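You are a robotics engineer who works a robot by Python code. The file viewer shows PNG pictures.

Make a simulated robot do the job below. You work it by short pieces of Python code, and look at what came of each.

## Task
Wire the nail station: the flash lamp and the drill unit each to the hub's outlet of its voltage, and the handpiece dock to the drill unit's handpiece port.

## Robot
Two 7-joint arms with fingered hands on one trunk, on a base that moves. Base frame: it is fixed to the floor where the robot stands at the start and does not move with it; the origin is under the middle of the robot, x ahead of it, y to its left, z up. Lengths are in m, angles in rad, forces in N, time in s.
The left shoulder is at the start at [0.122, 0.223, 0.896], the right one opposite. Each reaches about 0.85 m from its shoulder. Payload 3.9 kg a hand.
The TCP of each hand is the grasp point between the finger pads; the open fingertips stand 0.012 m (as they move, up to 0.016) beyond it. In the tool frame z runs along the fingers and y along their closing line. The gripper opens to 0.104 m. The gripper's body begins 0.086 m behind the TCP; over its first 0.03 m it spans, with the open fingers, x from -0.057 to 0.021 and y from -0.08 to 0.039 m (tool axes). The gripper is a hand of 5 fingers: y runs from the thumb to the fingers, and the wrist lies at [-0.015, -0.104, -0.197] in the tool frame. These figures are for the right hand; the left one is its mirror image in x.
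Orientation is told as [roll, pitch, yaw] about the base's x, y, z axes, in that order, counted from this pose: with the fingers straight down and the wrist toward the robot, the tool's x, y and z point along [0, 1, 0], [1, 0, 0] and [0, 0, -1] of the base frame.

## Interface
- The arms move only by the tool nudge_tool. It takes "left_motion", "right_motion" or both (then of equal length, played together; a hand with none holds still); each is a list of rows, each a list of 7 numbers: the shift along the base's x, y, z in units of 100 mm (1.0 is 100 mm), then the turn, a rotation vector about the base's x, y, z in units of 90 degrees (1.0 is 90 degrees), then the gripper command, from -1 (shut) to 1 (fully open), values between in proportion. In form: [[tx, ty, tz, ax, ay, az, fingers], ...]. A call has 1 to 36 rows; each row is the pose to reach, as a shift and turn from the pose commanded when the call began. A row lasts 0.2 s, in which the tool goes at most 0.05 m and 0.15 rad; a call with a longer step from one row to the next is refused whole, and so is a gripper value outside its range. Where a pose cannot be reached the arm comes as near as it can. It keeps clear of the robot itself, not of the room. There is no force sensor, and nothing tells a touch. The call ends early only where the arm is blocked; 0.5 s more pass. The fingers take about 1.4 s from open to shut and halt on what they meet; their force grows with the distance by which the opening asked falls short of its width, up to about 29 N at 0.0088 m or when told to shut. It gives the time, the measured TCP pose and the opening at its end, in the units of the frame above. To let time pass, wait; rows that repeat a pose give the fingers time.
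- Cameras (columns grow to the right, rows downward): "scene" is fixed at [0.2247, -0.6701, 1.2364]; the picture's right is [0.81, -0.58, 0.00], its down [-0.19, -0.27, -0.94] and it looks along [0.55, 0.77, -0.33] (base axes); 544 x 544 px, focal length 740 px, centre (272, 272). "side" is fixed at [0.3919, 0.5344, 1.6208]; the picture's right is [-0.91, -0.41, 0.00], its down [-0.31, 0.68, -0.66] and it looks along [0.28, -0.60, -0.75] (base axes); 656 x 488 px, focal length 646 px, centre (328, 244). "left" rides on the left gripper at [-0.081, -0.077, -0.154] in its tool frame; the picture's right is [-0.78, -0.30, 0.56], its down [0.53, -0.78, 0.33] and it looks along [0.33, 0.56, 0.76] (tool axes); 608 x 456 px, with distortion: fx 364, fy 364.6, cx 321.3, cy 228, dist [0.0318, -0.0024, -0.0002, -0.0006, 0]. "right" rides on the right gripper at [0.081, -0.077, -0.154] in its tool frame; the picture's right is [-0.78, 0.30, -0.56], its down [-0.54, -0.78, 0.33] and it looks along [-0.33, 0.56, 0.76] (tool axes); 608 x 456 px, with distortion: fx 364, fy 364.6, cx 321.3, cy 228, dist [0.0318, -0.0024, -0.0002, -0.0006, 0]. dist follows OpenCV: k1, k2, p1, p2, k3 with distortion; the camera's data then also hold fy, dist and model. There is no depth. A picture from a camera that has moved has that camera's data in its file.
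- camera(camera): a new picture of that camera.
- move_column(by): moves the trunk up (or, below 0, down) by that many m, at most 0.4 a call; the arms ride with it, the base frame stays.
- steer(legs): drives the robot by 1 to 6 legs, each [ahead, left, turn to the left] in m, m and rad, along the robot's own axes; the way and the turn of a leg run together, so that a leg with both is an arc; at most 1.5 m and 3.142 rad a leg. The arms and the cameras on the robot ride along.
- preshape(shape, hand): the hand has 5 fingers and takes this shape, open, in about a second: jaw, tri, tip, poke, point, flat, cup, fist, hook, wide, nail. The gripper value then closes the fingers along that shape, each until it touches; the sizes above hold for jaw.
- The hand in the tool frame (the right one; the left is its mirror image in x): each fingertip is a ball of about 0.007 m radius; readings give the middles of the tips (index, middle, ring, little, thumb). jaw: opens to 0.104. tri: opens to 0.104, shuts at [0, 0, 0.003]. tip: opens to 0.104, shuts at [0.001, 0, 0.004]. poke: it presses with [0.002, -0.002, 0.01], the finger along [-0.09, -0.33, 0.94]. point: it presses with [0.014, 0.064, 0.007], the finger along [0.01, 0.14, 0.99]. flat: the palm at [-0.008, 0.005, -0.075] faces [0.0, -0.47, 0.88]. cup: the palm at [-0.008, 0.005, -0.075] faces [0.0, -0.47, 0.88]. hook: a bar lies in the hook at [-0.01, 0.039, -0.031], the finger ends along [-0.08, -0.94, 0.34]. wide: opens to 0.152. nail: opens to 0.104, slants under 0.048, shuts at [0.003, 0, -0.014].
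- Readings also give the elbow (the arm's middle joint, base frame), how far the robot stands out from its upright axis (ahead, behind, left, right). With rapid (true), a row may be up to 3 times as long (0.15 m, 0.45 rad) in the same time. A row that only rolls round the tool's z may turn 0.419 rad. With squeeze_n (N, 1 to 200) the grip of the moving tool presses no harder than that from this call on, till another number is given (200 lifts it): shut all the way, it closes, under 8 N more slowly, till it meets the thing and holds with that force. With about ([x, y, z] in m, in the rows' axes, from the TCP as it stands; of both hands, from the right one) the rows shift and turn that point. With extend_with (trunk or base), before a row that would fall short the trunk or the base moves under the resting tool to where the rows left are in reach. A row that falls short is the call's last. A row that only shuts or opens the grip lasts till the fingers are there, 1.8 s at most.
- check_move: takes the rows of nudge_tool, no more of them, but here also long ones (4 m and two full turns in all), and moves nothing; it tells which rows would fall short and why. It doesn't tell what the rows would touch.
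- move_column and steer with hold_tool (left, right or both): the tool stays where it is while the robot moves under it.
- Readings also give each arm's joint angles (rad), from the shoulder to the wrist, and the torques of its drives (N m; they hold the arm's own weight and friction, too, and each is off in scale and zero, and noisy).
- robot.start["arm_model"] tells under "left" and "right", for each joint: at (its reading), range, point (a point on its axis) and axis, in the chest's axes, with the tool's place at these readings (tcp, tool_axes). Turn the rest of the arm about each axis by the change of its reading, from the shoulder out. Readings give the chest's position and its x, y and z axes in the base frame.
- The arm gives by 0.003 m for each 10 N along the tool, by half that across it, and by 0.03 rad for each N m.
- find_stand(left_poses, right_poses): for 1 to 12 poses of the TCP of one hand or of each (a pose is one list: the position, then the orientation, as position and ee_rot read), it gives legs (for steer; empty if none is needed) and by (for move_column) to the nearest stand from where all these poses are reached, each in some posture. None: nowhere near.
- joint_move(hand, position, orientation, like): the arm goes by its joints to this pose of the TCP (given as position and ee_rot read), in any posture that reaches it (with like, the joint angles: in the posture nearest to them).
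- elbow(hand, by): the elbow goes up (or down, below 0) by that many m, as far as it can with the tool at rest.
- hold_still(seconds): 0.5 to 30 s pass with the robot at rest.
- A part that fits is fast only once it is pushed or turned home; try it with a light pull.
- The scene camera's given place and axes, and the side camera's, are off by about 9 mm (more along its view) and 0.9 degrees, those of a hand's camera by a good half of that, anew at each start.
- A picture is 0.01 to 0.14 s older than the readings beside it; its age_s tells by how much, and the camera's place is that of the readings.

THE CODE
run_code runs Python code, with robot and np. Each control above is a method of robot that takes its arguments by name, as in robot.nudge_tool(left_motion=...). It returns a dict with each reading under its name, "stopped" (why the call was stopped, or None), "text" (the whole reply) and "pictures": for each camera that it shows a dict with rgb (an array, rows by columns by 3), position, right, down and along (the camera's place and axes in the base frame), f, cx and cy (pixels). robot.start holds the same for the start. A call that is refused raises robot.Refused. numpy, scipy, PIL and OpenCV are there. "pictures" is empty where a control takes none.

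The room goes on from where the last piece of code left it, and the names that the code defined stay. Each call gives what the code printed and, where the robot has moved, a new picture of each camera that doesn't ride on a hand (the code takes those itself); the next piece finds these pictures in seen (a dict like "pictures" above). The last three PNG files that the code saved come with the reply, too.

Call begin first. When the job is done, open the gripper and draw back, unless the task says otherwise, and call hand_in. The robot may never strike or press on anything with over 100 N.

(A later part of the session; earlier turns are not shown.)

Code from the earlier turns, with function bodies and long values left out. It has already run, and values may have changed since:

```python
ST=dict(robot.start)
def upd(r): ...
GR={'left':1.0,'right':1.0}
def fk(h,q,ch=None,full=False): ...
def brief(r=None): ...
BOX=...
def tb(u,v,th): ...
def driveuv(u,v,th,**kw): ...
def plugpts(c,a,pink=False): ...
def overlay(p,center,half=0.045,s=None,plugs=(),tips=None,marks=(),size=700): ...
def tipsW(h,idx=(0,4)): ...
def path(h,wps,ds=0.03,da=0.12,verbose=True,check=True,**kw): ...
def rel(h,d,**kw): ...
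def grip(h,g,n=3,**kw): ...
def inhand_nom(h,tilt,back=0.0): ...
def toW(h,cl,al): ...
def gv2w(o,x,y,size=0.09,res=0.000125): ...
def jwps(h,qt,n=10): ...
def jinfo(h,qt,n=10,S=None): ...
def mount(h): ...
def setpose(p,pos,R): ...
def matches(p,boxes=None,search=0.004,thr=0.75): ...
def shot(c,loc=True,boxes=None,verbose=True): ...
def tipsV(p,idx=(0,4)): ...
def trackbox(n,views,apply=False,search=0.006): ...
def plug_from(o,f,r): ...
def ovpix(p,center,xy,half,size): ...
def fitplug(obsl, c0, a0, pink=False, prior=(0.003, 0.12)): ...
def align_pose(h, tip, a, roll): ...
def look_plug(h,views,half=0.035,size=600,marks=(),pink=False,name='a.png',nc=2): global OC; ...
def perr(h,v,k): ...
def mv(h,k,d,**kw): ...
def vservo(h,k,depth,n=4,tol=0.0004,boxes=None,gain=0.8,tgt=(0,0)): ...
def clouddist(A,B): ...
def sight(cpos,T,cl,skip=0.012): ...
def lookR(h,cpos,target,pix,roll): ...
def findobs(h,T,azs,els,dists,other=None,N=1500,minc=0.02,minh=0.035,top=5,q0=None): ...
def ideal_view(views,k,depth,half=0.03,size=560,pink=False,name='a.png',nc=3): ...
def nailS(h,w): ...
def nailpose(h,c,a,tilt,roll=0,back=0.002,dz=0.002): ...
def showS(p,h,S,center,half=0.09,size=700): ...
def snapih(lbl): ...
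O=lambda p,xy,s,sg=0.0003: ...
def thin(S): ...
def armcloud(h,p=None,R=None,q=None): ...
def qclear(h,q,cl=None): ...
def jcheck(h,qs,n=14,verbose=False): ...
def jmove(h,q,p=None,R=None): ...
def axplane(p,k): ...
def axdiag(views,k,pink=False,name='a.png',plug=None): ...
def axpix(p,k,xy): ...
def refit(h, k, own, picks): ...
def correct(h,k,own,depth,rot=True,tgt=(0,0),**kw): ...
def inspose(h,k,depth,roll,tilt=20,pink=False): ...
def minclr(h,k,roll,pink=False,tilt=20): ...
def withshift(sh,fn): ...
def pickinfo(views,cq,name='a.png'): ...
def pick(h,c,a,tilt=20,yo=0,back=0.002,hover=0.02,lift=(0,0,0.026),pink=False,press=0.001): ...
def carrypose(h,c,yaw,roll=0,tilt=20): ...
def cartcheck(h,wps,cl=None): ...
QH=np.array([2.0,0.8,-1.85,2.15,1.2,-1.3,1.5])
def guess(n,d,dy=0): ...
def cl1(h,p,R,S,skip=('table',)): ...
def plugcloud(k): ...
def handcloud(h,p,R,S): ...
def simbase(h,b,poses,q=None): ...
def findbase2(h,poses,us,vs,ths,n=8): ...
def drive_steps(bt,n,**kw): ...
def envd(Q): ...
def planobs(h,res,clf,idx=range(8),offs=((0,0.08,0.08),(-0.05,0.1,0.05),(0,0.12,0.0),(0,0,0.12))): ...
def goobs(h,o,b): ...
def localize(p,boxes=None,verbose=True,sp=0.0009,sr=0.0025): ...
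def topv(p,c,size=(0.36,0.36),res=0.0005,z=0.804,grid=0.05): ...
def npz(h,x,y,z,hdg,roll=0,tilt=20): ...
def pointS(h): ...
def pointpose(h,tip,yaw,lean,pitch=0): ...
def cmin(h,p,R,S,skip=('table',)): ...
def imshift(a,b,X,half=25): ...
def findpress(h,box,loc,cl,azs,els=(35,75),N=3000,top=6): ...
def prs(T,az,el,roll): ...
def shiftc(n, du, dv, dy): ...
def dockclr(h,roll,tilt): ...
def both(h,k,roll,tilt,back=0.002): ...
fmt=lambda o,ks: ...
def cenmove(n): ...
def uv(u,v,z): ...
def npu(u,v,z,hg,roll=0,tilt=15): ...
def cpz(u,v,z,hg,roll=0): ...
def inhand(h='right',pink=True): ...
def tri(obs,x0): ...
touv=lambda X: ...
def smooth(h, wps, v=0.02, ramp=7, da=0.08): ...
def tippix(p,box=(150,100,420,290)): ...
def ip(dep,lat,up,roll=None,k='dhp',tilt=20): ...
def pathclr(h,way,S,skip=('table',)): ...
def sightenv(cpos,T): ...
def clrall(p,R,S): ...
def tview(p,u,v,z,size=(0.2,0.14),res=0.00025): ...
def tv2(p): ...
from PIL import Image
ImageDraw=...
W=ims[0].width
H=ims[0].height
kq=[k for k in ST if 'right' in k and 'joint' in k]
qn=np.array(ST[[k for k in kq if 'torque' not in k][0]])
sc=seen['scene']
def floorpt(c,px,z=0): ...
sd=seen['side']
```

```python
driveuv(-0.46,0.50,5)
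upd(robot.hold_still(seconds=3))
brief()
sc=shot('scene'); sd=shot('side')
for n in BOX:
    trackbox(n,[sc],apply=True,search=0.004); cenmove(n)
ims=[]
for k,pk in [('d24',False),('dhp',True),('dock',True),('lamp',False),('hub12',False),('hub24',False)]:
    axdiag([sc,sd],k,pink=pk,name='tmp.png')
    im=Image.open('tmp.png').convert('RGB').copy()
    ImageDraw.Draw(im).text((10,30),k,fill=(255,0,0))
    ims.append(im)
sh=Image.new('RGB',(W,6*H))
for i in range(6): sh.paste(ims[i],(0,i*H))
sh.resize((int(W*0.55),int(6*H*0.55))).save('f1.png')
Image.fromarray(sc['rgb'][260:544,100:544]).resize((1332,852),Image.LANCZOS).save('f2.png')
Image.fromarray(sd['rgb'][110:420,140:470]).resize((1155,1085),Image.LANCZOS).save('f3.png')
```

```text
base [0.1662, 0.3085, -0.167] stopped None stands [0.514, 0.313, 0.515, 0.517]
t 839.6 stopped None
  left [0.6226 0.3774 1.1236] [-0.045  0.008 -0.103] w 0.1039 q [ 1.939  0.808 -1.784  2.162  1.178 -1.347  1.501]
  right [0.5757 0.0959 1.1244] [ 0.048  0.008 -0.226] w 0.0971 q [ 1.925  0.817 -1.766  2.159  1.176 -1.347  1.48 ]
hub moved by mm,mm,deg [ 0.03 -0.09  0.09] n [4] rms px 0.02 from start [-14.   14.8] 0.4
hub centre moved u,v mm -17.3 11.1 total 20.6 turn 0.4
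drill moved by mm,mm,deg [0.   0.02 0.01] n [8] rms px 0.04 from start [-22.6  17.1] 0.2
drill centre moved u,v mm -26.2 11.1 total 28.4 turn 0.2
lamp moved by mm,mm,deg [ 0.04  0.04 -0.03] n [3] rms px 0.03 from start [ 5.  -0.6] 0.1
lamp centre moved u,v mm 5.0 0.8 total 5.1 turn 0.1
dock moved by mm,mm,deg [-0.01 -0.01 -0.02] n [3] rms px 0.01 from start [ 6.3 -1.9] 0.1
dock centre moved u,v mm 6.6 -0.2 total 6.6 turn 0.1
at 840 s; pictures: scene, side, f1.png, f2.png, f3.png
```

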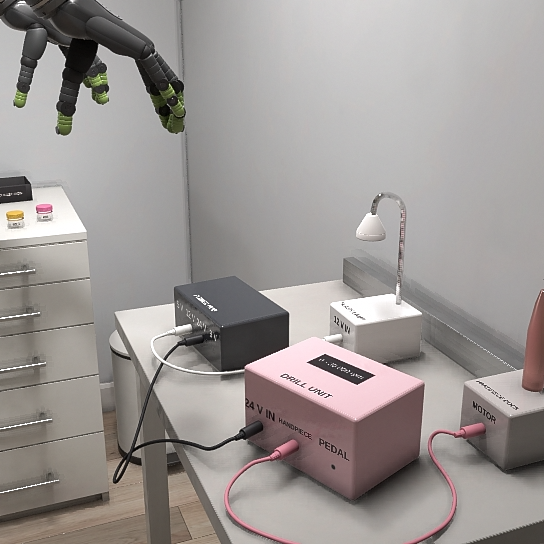

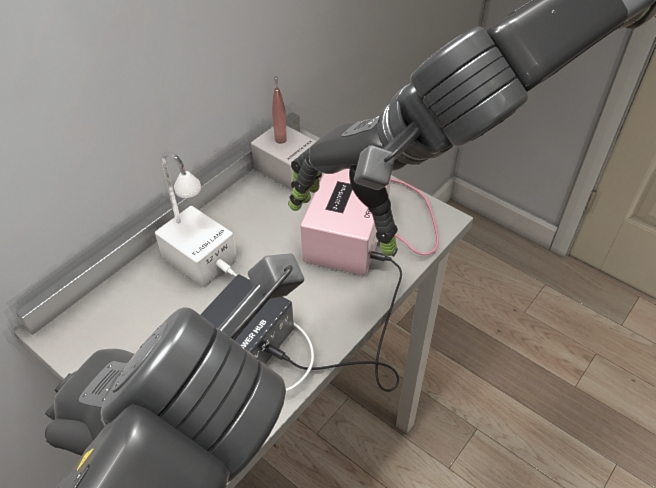

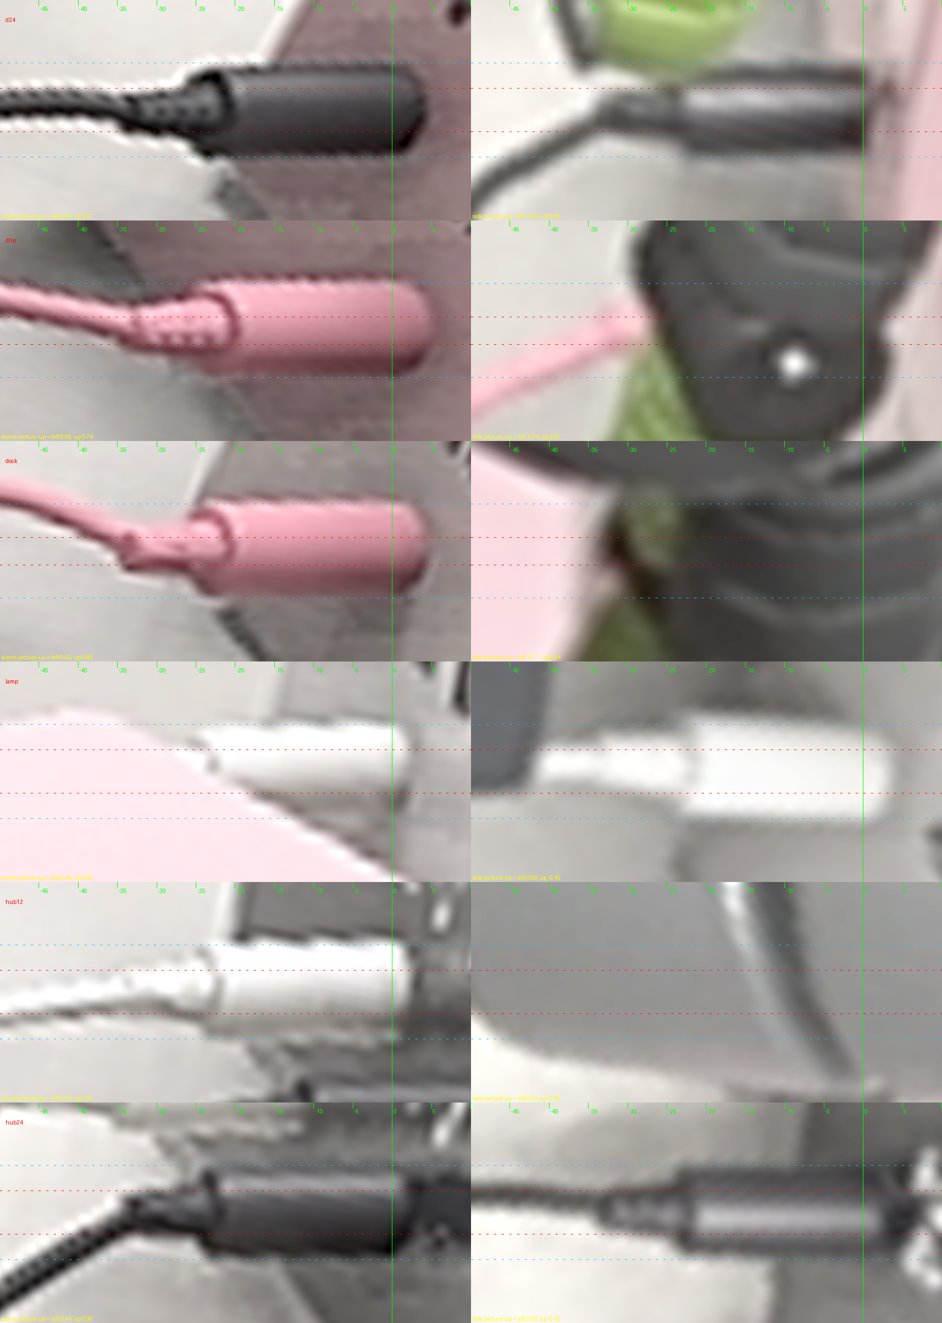

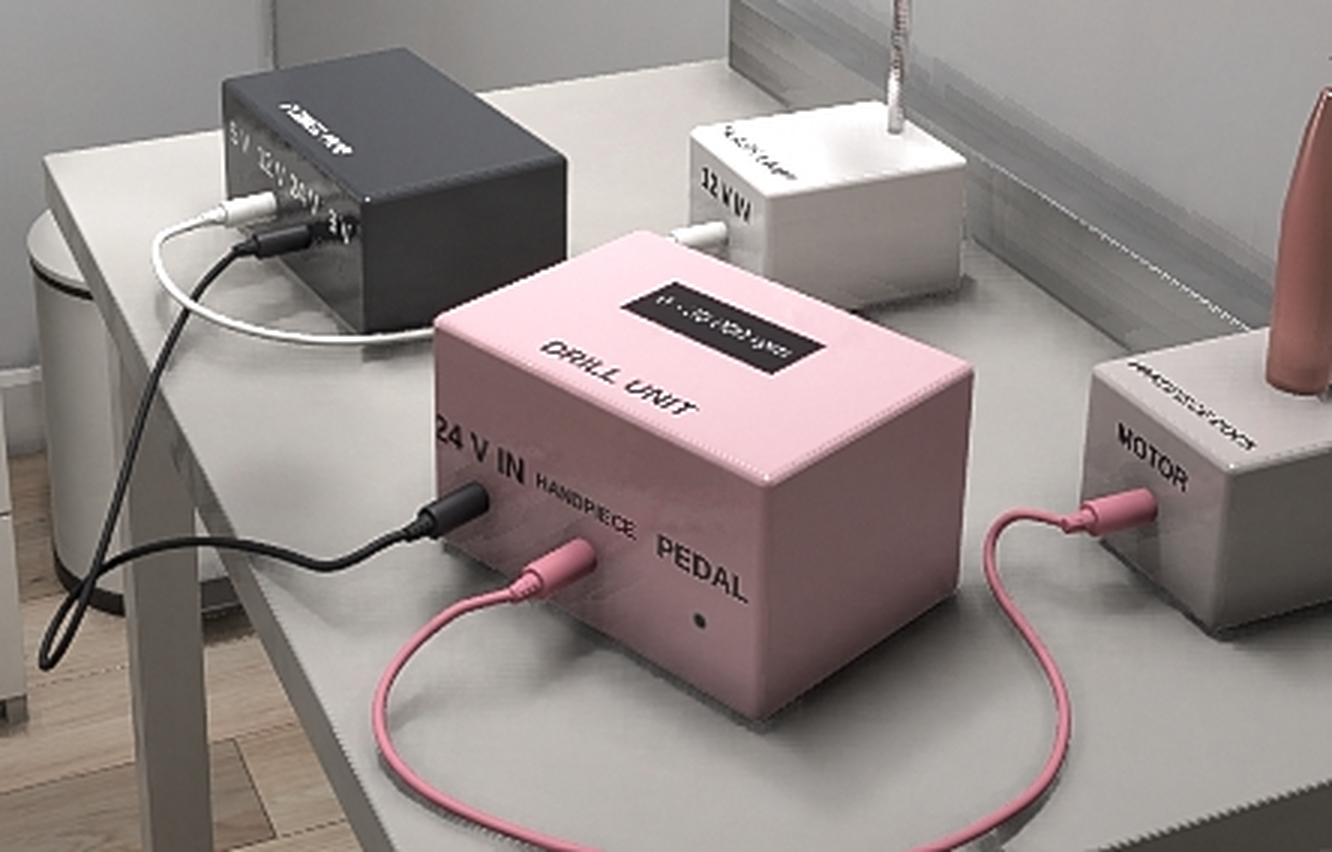

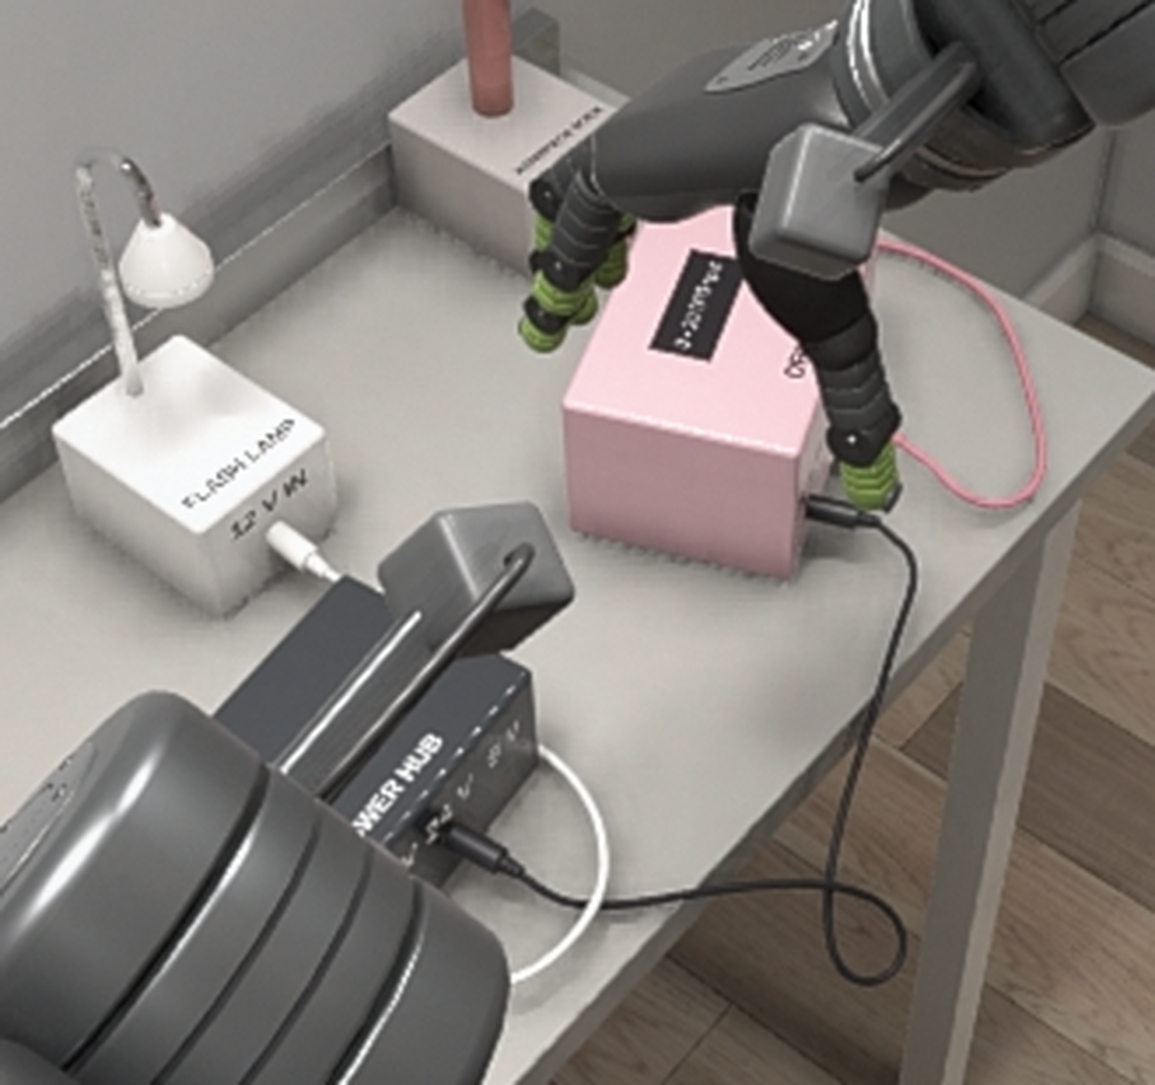

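Request:
hand_in()

```text
Handed in.
```

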